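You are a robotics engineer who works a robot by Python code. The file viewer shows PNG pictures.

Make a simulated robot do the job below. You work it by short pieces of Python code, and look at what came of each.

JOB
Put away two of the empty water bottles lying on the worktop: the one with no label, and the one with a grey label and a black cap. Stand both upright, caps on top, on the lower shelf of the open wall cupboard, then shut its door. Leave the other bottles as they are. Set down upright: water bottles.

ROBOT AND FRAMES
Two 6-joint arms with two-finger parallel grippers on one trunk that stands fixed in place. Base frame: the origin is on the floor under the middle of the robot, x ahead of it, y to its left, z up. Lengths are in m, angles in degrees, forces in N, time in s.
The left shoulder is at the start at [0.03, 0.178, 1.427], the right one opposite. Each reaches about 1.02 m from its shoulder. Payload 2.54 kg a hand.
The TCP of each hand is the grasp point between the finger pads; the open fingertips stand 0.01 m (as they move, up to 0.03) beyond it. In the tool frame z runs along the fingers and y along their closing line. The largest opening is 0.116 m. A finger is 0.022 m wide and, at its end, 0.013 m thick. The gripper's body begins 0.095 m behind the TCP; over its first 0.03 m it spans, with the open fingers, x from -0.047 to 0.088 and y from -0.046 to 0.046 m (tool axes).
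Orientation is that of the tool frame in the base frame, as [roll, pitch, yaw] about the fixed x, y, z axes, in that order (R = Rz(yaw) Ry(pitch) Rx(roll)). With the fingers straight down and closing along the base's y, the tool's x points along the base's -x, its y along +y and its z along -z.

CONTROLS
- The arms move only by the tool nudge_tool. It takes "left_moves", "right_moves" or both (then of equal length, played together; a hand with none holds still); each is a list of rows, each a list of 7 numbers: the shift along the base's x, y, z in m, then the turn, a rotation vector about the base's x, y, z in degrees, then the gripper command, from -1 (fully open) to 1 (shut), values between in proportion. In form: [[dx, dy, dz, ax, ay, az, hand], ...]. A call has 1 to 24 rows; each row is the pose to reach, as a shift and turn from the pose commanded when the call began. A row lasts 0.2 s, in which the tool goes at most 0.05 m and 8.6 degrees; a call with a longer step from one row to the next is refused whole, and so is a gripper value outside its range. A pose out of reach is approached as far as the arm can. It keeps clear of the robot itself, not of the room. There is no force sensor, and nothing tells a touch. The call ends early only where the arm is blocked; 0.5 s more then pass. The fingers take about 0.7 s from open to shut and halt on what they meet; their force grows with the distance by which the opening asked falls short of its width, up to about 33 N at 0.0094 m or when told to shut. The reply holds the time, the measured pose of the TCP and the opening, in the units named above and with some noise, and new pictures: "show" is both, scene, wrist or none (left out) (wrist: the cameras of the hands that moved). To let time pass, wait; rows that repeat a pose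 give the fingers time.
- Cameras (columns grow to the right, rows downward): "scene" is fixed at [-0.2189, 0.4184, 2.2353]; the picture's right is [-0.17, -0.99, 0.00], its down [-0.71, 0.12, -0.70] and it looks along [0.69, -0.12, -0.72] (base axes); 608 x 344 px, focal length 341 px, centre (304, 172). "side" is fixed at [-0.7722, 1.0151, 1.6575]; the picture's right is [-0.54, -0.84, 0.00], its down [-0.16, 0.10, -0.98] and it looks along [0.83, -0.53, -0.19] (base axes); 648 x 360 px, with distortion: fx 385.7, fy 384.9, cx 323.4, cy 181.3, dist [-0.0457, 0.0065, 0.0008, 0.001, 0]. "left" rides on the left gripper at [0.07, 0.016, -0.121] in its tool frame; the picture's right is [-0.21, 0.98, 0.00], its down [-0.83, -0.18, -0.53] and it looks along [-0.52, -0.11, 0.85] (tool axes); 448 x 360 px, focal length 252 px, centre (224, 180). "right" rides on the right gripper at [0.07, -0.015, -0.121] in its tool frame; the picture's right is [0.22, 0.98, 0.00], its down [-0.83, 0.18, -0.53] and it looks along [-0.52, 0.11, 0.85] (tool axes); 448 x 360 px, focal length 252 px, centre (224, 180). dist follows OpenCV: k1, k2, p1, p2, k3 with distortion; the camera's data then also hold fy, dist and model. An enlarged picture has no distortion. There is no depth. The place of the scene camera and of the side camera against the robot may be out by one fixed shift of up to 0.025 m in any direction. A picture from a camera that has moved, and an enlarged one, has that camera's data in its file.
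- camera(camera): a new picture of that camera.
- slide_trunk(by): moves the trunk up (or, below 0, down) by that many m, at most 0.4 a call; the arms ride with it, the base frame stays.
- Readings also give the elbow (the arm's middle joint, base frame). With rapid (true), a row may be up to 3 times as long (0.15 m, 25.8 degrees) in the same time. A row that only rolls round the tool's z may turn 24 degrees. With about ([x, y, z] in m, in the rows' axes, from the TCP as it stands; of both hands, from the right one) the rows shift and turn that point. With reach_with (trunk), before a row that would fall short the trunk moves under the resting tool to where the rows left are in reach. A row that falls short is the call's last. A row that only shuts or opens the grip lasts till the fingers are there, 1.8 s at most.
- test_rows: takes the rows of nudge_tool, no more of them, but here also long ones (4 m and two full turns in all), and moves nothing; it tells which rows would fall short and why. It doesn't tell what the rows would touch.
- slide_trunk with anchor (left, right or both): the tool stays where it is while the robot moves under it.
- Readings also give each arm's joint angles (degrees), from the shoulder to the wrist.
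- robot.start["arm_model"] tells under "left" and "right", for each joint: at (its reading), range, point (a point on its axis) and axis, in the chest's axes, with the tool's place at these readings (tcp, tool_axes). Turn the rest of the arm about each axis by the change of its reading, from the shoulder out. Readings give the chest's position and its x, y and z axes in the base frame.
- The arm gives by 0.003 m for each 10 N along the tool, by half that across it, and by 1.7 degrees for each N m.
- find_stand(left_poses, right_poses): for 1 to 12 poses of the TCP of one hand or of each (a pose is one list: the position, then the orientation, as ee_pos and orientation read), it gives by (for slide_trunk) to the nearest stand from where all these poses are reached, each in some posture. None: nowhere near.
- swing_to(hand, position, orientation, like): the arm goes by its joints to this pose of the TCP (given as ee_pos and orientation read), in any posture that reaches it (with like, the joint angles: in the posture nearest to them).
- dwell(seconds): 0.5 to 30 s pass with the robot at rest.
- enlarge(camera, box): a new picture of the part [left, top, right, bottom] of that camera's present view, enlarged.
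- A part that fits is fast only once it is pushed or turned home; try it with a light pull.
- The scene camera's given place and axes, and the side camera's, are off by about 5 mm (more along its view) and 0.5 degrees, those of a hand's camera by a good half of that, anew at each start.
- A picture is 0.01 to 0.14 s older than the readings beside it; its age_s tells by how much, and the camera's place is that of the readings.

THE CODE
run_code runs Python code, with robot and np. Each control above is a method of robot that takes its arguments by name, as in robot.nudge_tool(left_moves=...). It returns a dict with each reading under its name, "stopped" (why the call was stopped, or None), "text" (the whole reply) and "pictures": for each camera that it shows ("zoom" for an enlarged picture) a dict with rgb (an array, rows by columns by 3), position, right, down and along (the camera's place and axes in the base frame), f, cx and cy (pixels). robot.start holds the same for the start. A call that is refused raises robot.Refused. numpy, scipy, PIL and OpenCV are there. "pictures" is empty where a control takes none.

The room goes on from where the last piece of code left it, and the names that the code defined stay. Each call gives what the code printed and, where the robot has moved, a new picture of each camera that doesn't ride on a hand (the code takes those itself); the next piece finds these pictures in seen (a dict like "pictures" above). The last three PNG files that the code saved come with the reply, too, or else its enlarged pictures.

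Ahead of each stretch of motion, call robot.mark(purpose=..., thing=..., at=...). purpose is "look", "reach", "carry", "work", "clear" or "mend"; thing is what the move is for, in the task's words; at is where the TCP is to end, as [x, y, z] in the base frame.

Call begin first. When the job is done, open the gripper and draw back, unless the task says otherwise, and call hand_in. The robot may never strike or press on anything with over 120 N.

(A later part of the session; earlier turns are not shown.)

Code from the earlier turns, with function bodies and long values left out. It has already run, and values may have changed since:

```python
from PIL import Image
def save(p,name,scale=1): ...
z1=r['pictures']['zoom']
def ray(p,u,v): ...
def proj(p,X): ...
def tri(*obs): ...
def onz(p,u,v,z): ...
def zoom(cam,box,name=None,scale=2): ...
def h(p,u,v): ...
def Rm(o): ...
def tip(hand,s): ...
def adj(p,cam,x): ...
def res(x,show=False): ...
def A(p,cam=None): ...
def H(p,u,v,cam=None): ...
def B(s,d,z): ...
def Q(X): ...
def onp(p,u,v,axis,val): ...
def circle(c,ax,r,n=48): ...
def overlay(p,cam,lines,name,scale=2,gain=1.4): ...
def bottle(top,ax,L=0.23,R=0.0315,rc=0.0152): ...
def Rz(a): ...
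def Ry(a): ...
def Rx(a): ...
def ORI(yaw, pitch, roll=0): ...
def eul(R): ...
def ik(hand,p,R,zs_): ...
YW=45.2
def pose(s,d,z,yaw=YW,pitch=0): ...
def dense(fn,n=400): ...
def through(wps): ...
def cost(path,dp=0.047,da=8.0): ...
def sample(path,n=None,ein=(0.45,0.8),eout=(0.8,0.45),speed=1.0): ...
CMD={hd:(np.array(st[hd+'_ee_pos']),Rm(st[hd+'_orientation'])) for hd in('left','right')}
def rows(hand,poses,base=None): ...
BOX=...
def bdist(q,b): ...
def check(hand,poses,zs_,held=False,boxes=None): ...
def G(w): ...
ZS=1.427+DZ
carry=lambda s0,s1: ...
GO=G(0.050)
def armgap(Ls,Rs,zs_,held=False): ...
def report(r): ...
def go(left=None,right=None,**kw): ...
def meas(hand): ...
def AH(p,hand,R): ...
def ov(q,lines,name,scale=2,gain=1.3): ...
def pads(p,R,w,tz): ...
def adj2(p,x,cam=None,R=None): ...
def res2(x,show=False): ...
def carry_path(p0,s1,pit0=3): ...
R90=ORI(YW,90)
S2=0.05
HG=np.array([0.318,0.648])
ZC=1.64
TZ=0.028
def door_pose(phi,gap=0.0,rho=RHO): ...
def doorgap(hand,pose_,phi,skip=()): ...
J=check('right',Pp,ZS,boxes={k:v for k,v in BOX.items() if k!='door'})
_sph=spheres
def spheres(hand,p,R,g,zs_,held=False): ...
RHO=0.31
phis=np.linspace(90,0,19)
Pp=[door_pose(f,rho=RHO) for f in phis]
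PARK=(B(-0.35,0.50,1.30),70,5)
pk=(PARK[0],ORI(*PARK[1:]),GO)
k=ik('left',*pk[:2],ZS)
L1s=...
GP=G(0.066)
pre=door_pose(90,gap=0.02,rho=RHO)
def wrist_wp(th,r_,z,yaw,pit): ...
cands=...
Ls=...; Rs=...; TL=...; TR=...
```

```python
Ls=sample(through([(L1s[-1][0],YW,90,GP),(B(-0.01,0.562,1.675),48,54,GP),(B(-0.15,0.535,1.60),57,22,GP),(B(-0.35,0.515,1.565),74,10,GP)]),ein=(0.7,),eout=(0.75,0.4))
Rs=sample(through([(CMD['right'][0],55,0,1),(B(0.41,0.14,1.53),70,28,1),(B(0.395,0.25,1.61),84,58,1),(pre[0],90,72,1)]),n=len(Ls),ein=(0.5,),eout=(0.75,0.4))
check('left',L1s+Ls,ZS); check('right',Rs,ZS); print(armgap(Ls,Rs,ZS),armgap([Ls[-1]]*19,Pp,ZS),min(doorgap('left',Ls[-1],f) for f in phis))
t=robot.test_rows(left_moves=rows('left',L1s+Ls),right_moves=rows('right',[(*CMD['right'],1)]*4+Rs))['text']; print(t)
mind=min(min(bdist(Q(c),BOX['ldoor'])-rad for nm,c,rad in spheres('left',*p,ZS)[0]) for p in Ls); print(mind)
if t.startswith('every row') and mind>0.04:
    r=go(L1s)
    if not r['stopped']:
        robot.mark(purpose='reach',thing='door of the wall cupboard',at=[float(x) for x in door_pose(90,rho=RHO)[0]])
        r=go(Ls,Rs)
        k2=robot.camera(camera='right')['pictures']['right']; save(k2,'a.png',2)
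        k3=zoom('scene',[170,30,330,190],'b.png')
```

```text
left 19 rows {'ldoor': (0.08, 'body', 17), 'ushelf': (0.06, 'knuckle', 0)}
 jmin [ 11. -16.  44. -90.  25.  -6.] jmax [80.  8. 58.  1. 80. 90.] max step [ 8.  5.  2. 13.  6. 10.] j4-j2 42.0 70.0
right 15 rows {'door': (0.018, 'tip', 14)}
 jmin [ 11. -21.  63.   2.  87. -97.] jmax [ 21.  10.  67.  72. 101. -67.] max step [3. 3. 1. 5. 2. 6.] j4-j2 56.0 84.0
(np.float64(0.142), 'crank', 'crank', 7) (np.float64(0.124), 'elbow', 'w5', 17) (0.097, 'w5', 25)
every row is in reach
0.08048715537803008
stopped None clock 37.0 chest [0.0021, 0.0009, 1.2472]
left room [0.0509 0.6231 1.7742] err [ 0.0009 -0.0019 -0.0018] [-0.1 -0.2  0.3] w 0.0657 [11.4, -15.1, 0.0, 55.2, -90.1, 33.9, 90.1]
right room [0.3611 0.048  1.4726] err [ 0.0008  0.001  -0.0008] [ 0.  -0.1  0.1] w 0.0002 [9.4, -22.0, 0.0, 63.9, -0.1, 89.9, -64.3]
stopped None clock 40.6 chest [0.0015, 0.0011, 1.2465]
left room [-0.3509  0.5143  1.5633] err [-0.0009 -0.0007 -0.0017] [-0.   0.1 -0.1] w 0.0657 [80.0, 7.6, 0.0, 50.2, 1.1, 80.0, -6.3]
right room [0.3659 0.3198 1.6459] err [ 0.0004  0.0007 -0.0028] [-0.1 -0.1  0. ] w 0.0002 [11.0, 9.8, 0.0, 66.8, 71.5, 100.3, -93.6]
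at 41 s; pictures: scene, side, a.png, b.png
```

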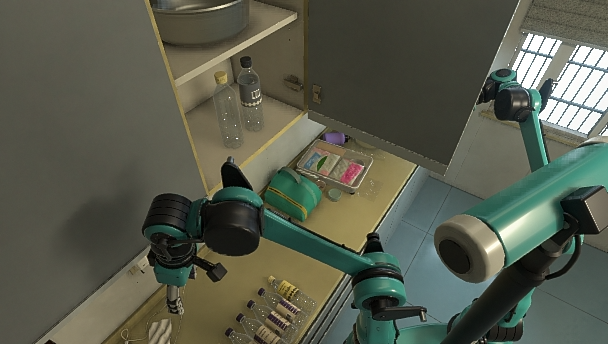

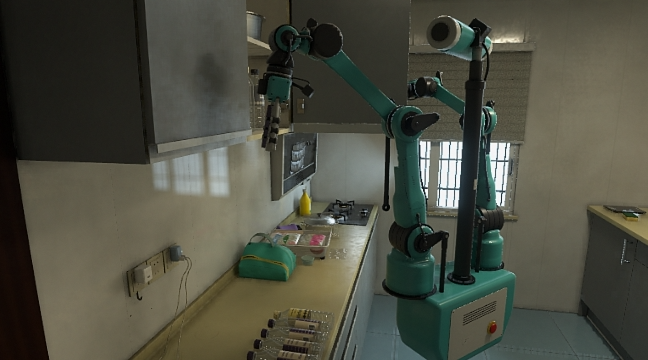

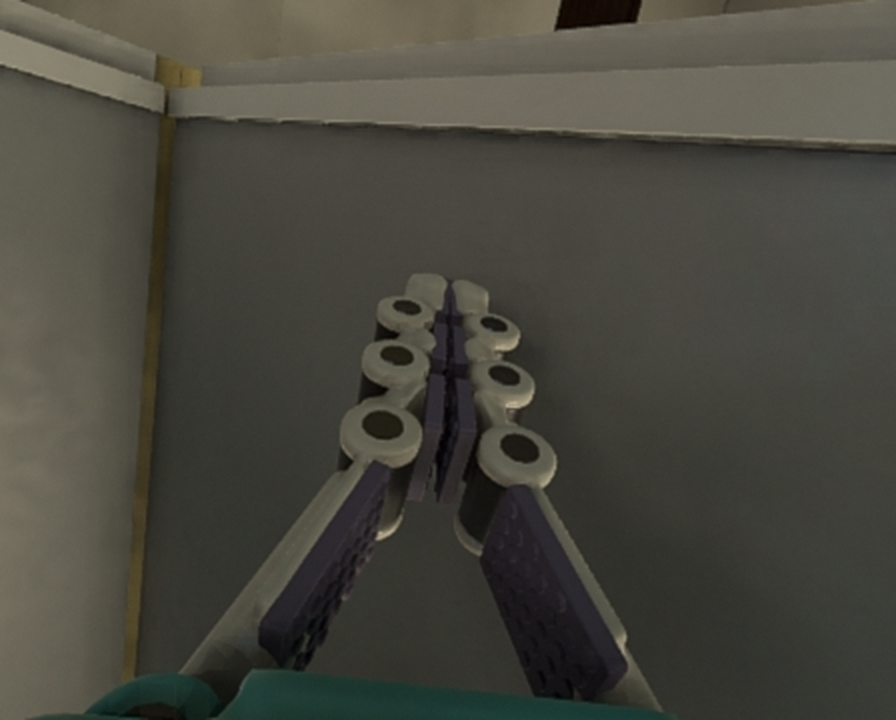

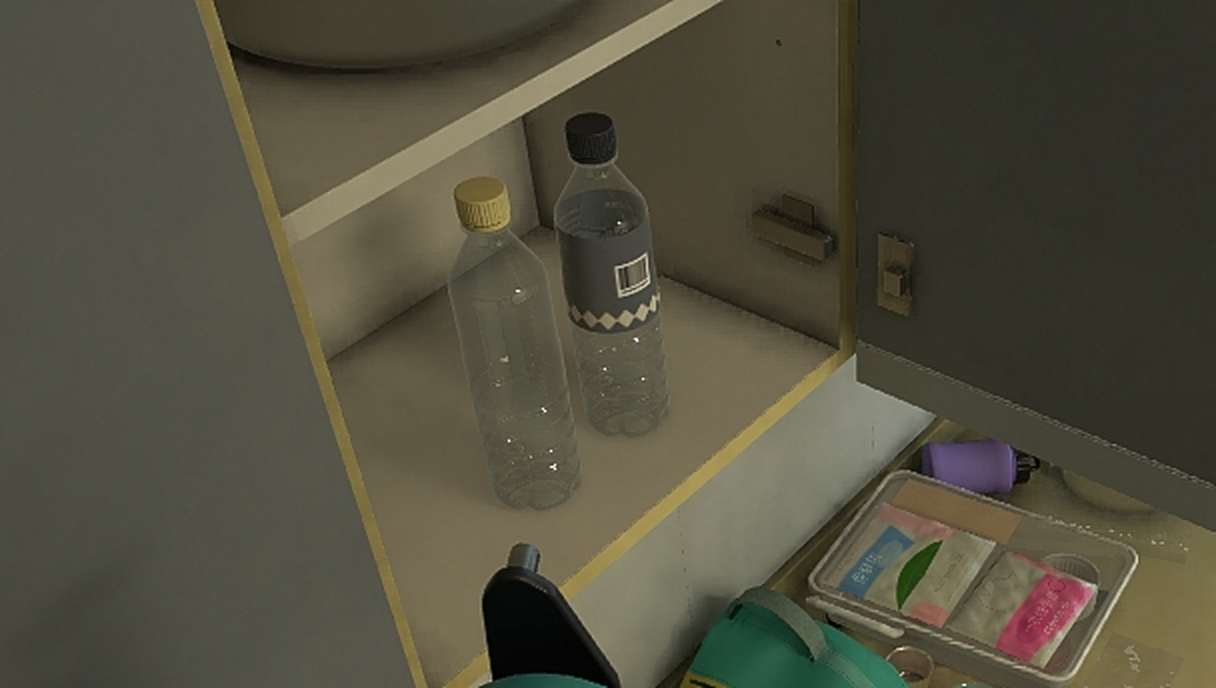

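```python
ph=[89,86.5,82.5,77.5,72.3,67,61.7,56.4,51.1,45.8,40.5,35.2,30,25,20.5,16.5,13,10,7.5,5.5,4,3]
Rs=[door_pose(90,gap=0.008,rho=RHO)]+[door_pose(f,rho=RHO) for f in ph]
check('right',Rs,ZS,boxes={k:v for k,v in BOX.items() if k!='door'})
t=robot.test_rows(right_moves=rows('right',Rs))['text']; print(t)
if t.startswith('every row'):
    robot.mark(purpose='work',thing='door of the wall cupboard',at=[float(x) for x in door_pose(0,rho=RHO)[0]])
    r=go(None,Rs)
    k2=robot.camera(camera='right')['pictures']['right']; save(k2,'a.png',2)
    k3=zoom('scene',[150,90,290,210],'b.png'); k4=zoom('side',[220,100,320,156],'c.png')
```

```text
right 23 rows {'bottom': (0.091, 'tip', 22)}
 jmin [-52. -14.  65.  30.  21. -93.] jmax [ 10.  15.  68.  72.  99. -32.] max step [6. 4. 1. 4. 7. 5.] j4-j2 50.0 79.0
every row is in reach
stopped None clock 45.8 chest [0.0006, 0.002, 1.2462]
left room [-0.3522  0.5143  1.5655] err [-0.0022 -0.0007  0.0005] [-0.1  0.4 -0. ] w 0.0657 [79.8, 7.3, 0.0, 50.1, 0.9, 79.8, -6.0]
right room [0.0168 0.6028 1.648 ] err [ 0.      0.0009 -0.0007] [ 0.  -0.1 -0.2] w 0.0002 [-52.2, 14.5, 0.0, 65.4, 29.8, 20.8, -31.6]
at 46 s; pictures: scene, side, a.png, b.png, c.png
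```

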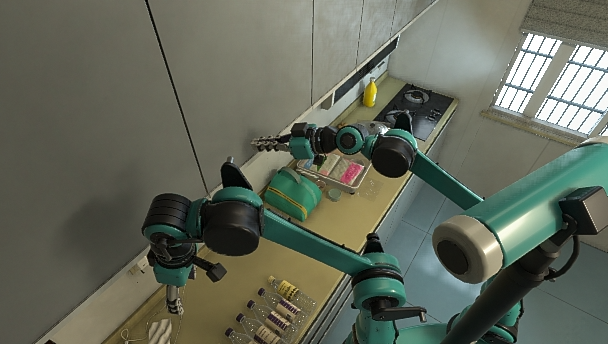

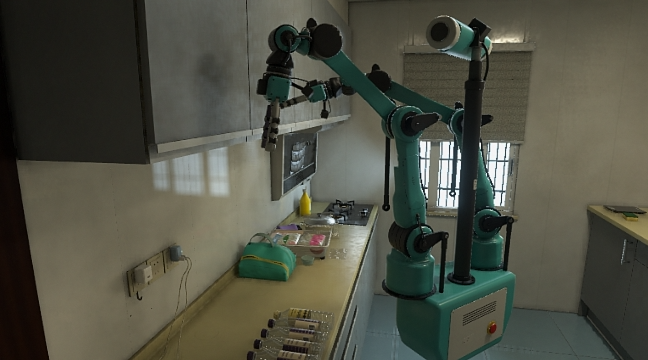

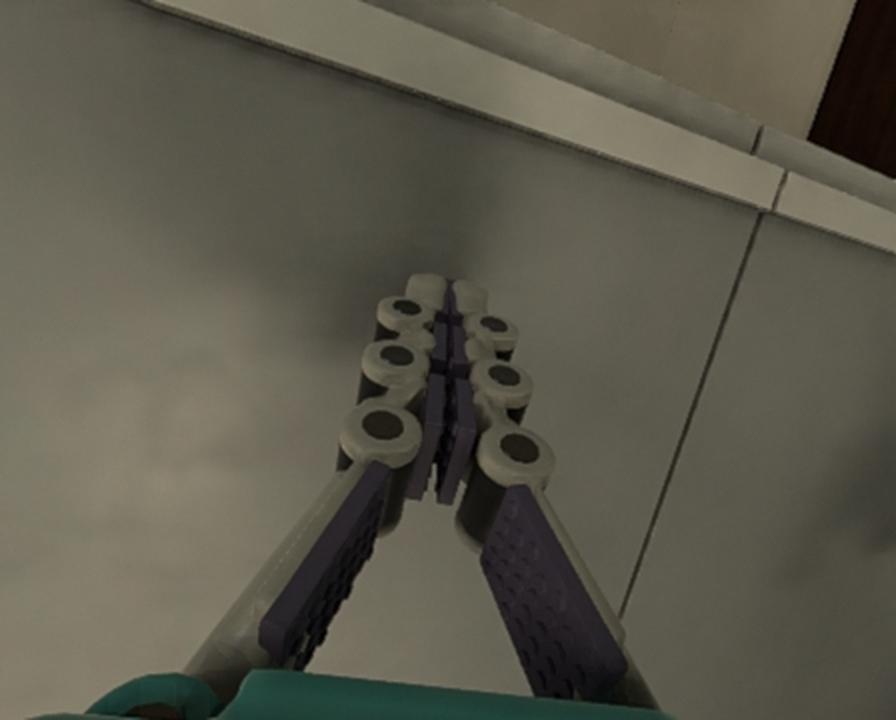

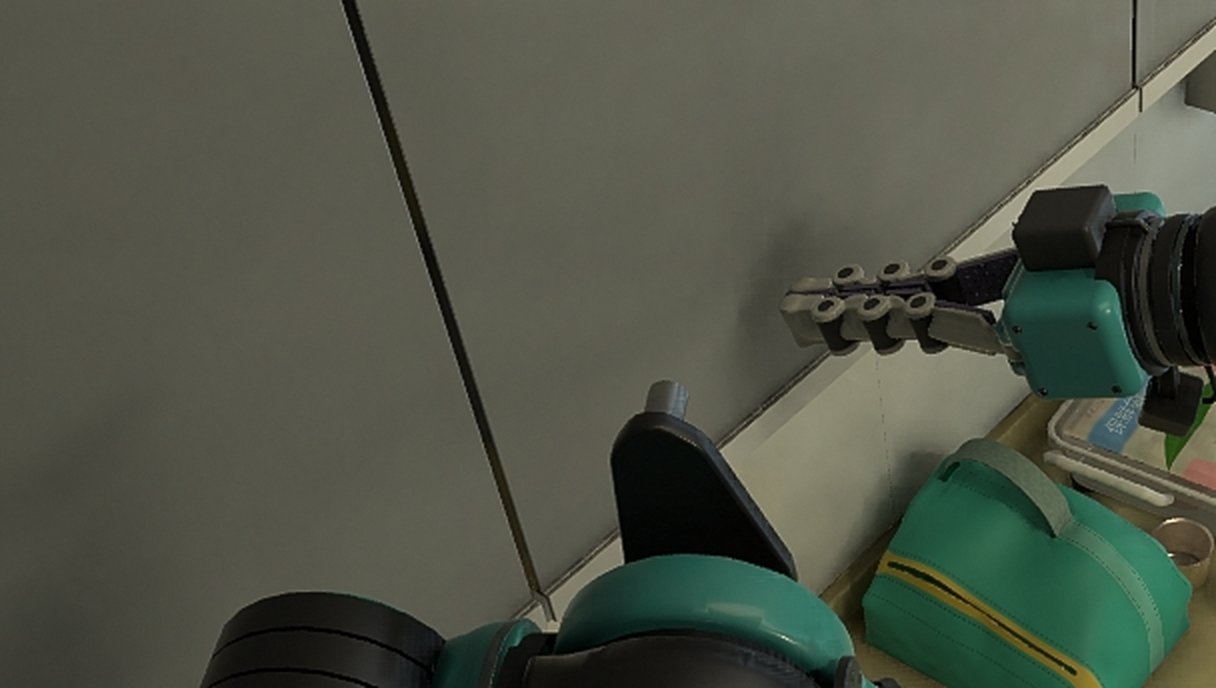

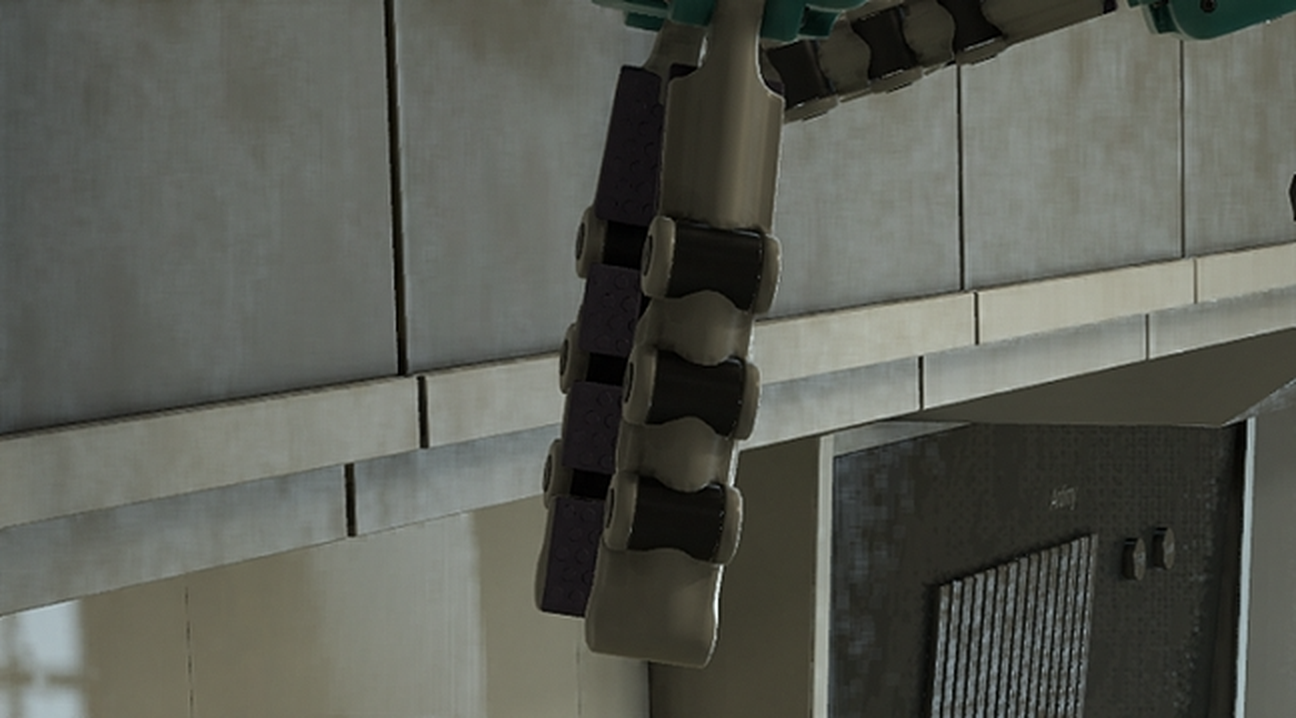

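```python
RR=Rm(r['right_orientation'])
k5=zoom('right',[345,55,425,120],'a.png')
print(k5['f'],k5['cx'],k5['cy'])
```

```text
1393.6 -667.7 692.3
at 46 s; pictures: a.png
```

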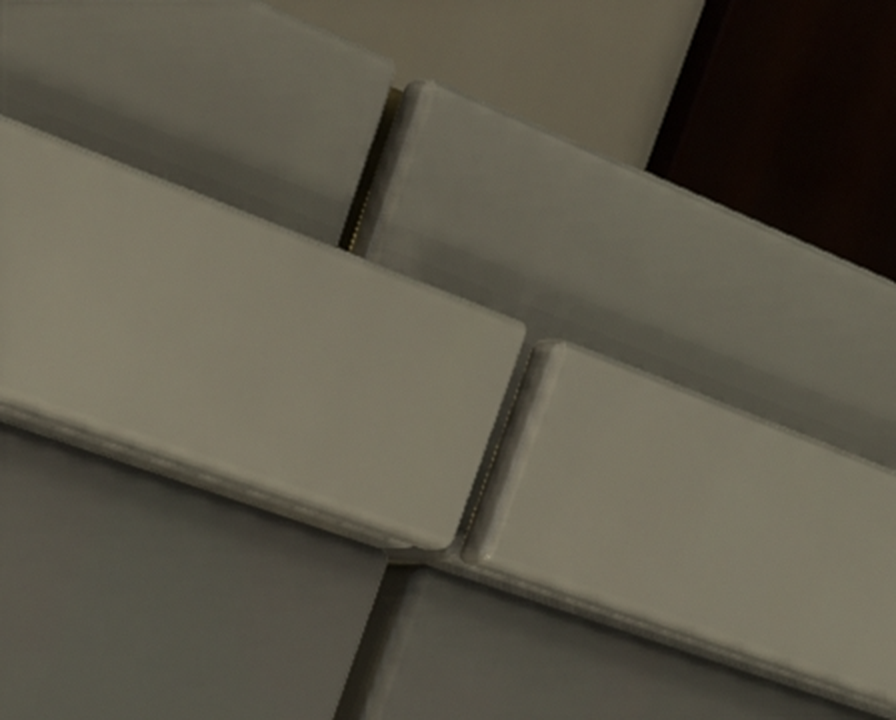

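```python
p0,R0_=CMD['right']; back=B(0.35,-0.94,0); back/=np.linalg.norm(back)
Rs=[(p0+back*d,R0_,g) for d,g in((0.02,1),(0.055,0.2),(0.09,-0.6),(0.115,-1),(0.125,-1))]
Lh=[(*CMD['left'],g) for g in(GP,-0.5,-1,-1,-1)]
check('right',Rs,ZS,boxes={'shut':([-0.62,0.644,1.534],[0.9,1.0,2.3])}); print(armgap(Lh,Rs,ZS))
t=robot.test_rows(left_moves=rows('left',Lh),right_moves=rows('right',Rs))['text']; print(t)
if t.startswith('every row'):
    robot.mark(purpose='clear',thing='door of the wall cupboard',at=[float(x) for x in Rs[-1][0]])
    r=go(Lh,Rs)
    k4=zoom('side',[220,100,320,156],'a.png')
    z2=zoom('scene',[200,230,360,344])
    Image.fromarray(np.vstack([z1['rgb'],z2['rgb']])).resize((912,1032),Image.LANCZOS).save('b.png')
    k6=robot.camera(camera='left')['pictures']['left']; save(k6,'c.png',2)
```

```text
right 5 rows {'shut': (0.03, 'tip', 0)}
 jmin [-52.  -5.  66.  31.  21. -42.] jmax [-48.  11.  68.  39.  23. -33.] max step [1. 6. 1. 3. 1. 3.] j4-j2 55.0 73.0
(np.float64(0.124), 'elbow', 'w5', 0)
every row is in reach
stopped None clock 48.1 chest [0.0018, 0.0038, 1.2466]
left room [-0.3501  0.5142  1.5634] err [-0.0001 -0.0008 -0.0016] [-0.  -0.1 -0.1] w 0.1161 [79.9, 7.4, 0.0, 50.2, 1.2, 80.0, -6.1]
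right room [0.0602 0.4844 1.649 ] err [-0.0002 -0.0004  0.0003] [-0.   0.   0.1] w 0.116 [-47.4, -5.8, 0.0, 67.0, 39.6, 23.6, -42.0]
at 48 s; pictures: scene, side, a.png, b.png, c.png
```

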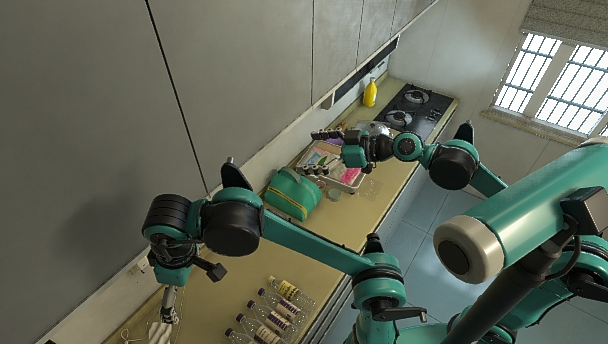

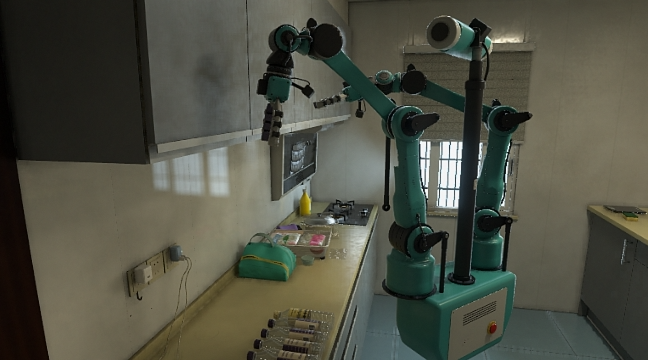

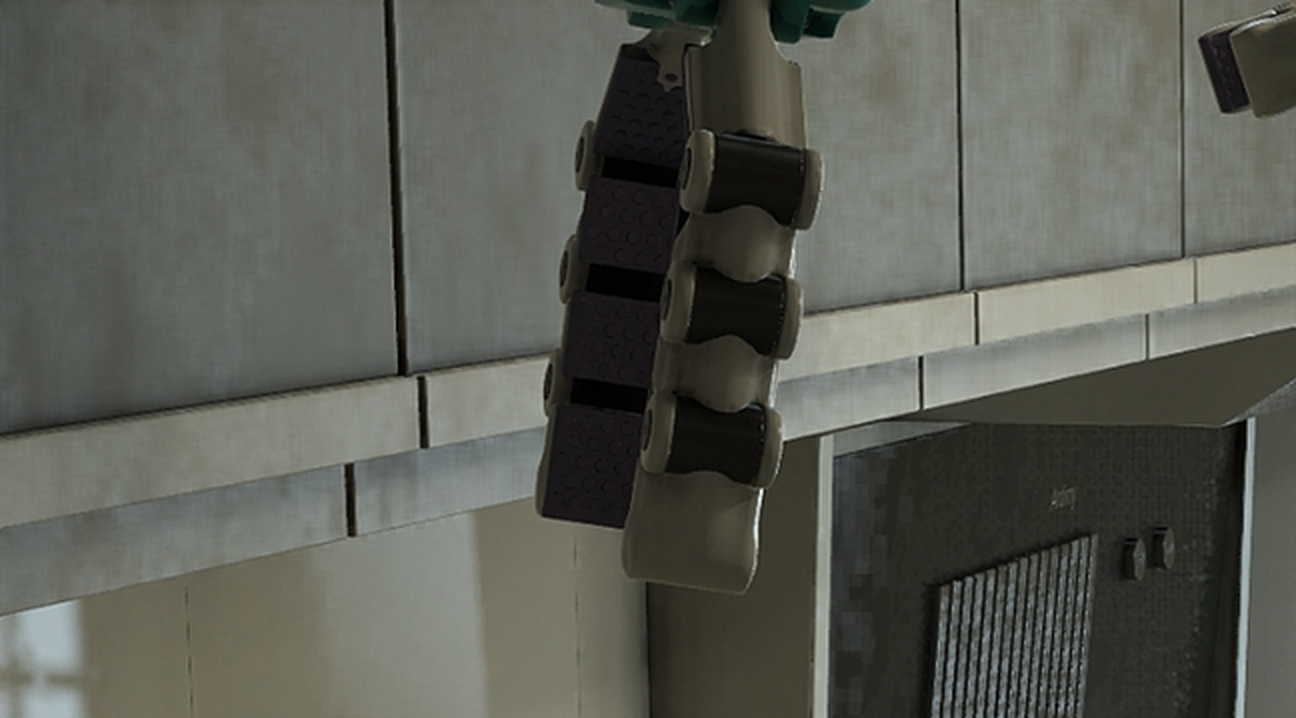

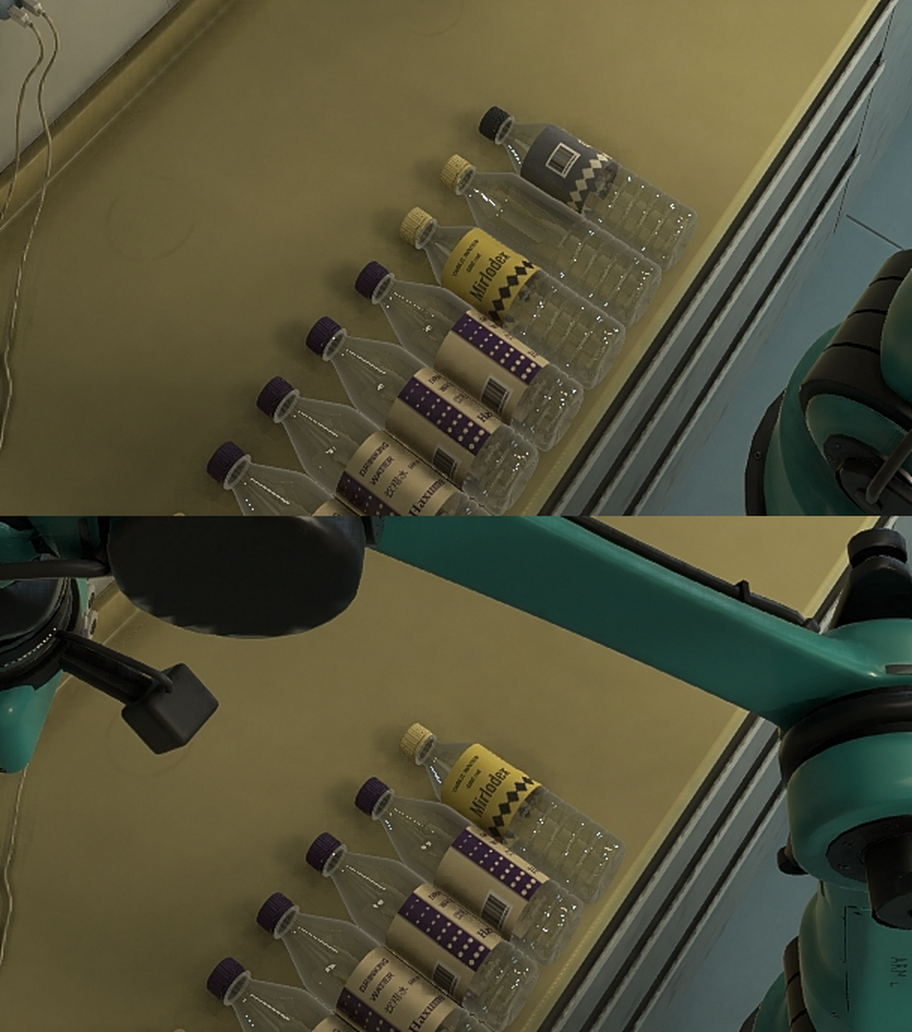

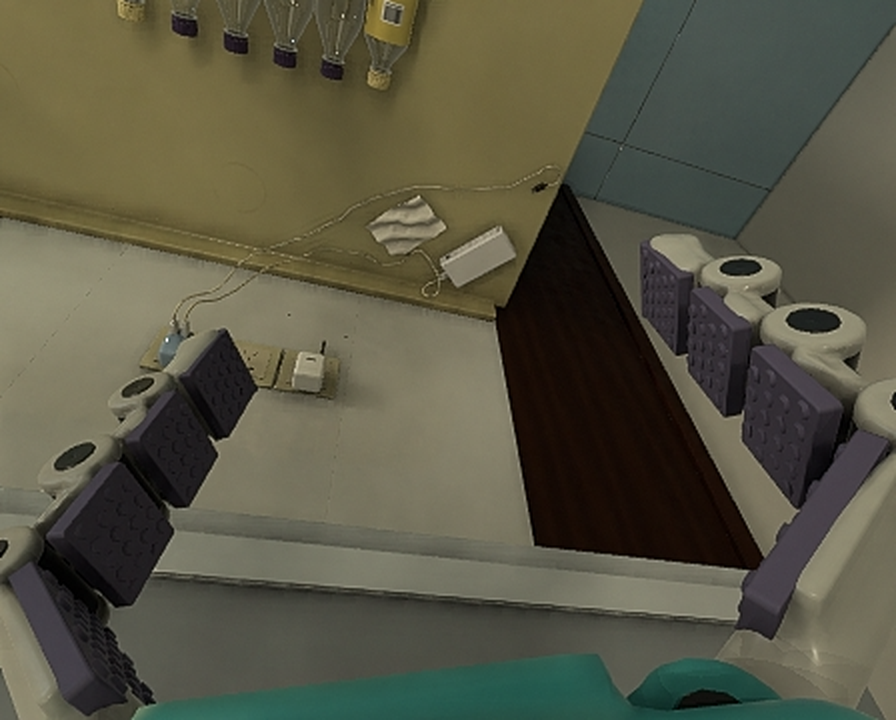

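Request:
hand_in()

```text
Handed in.
```

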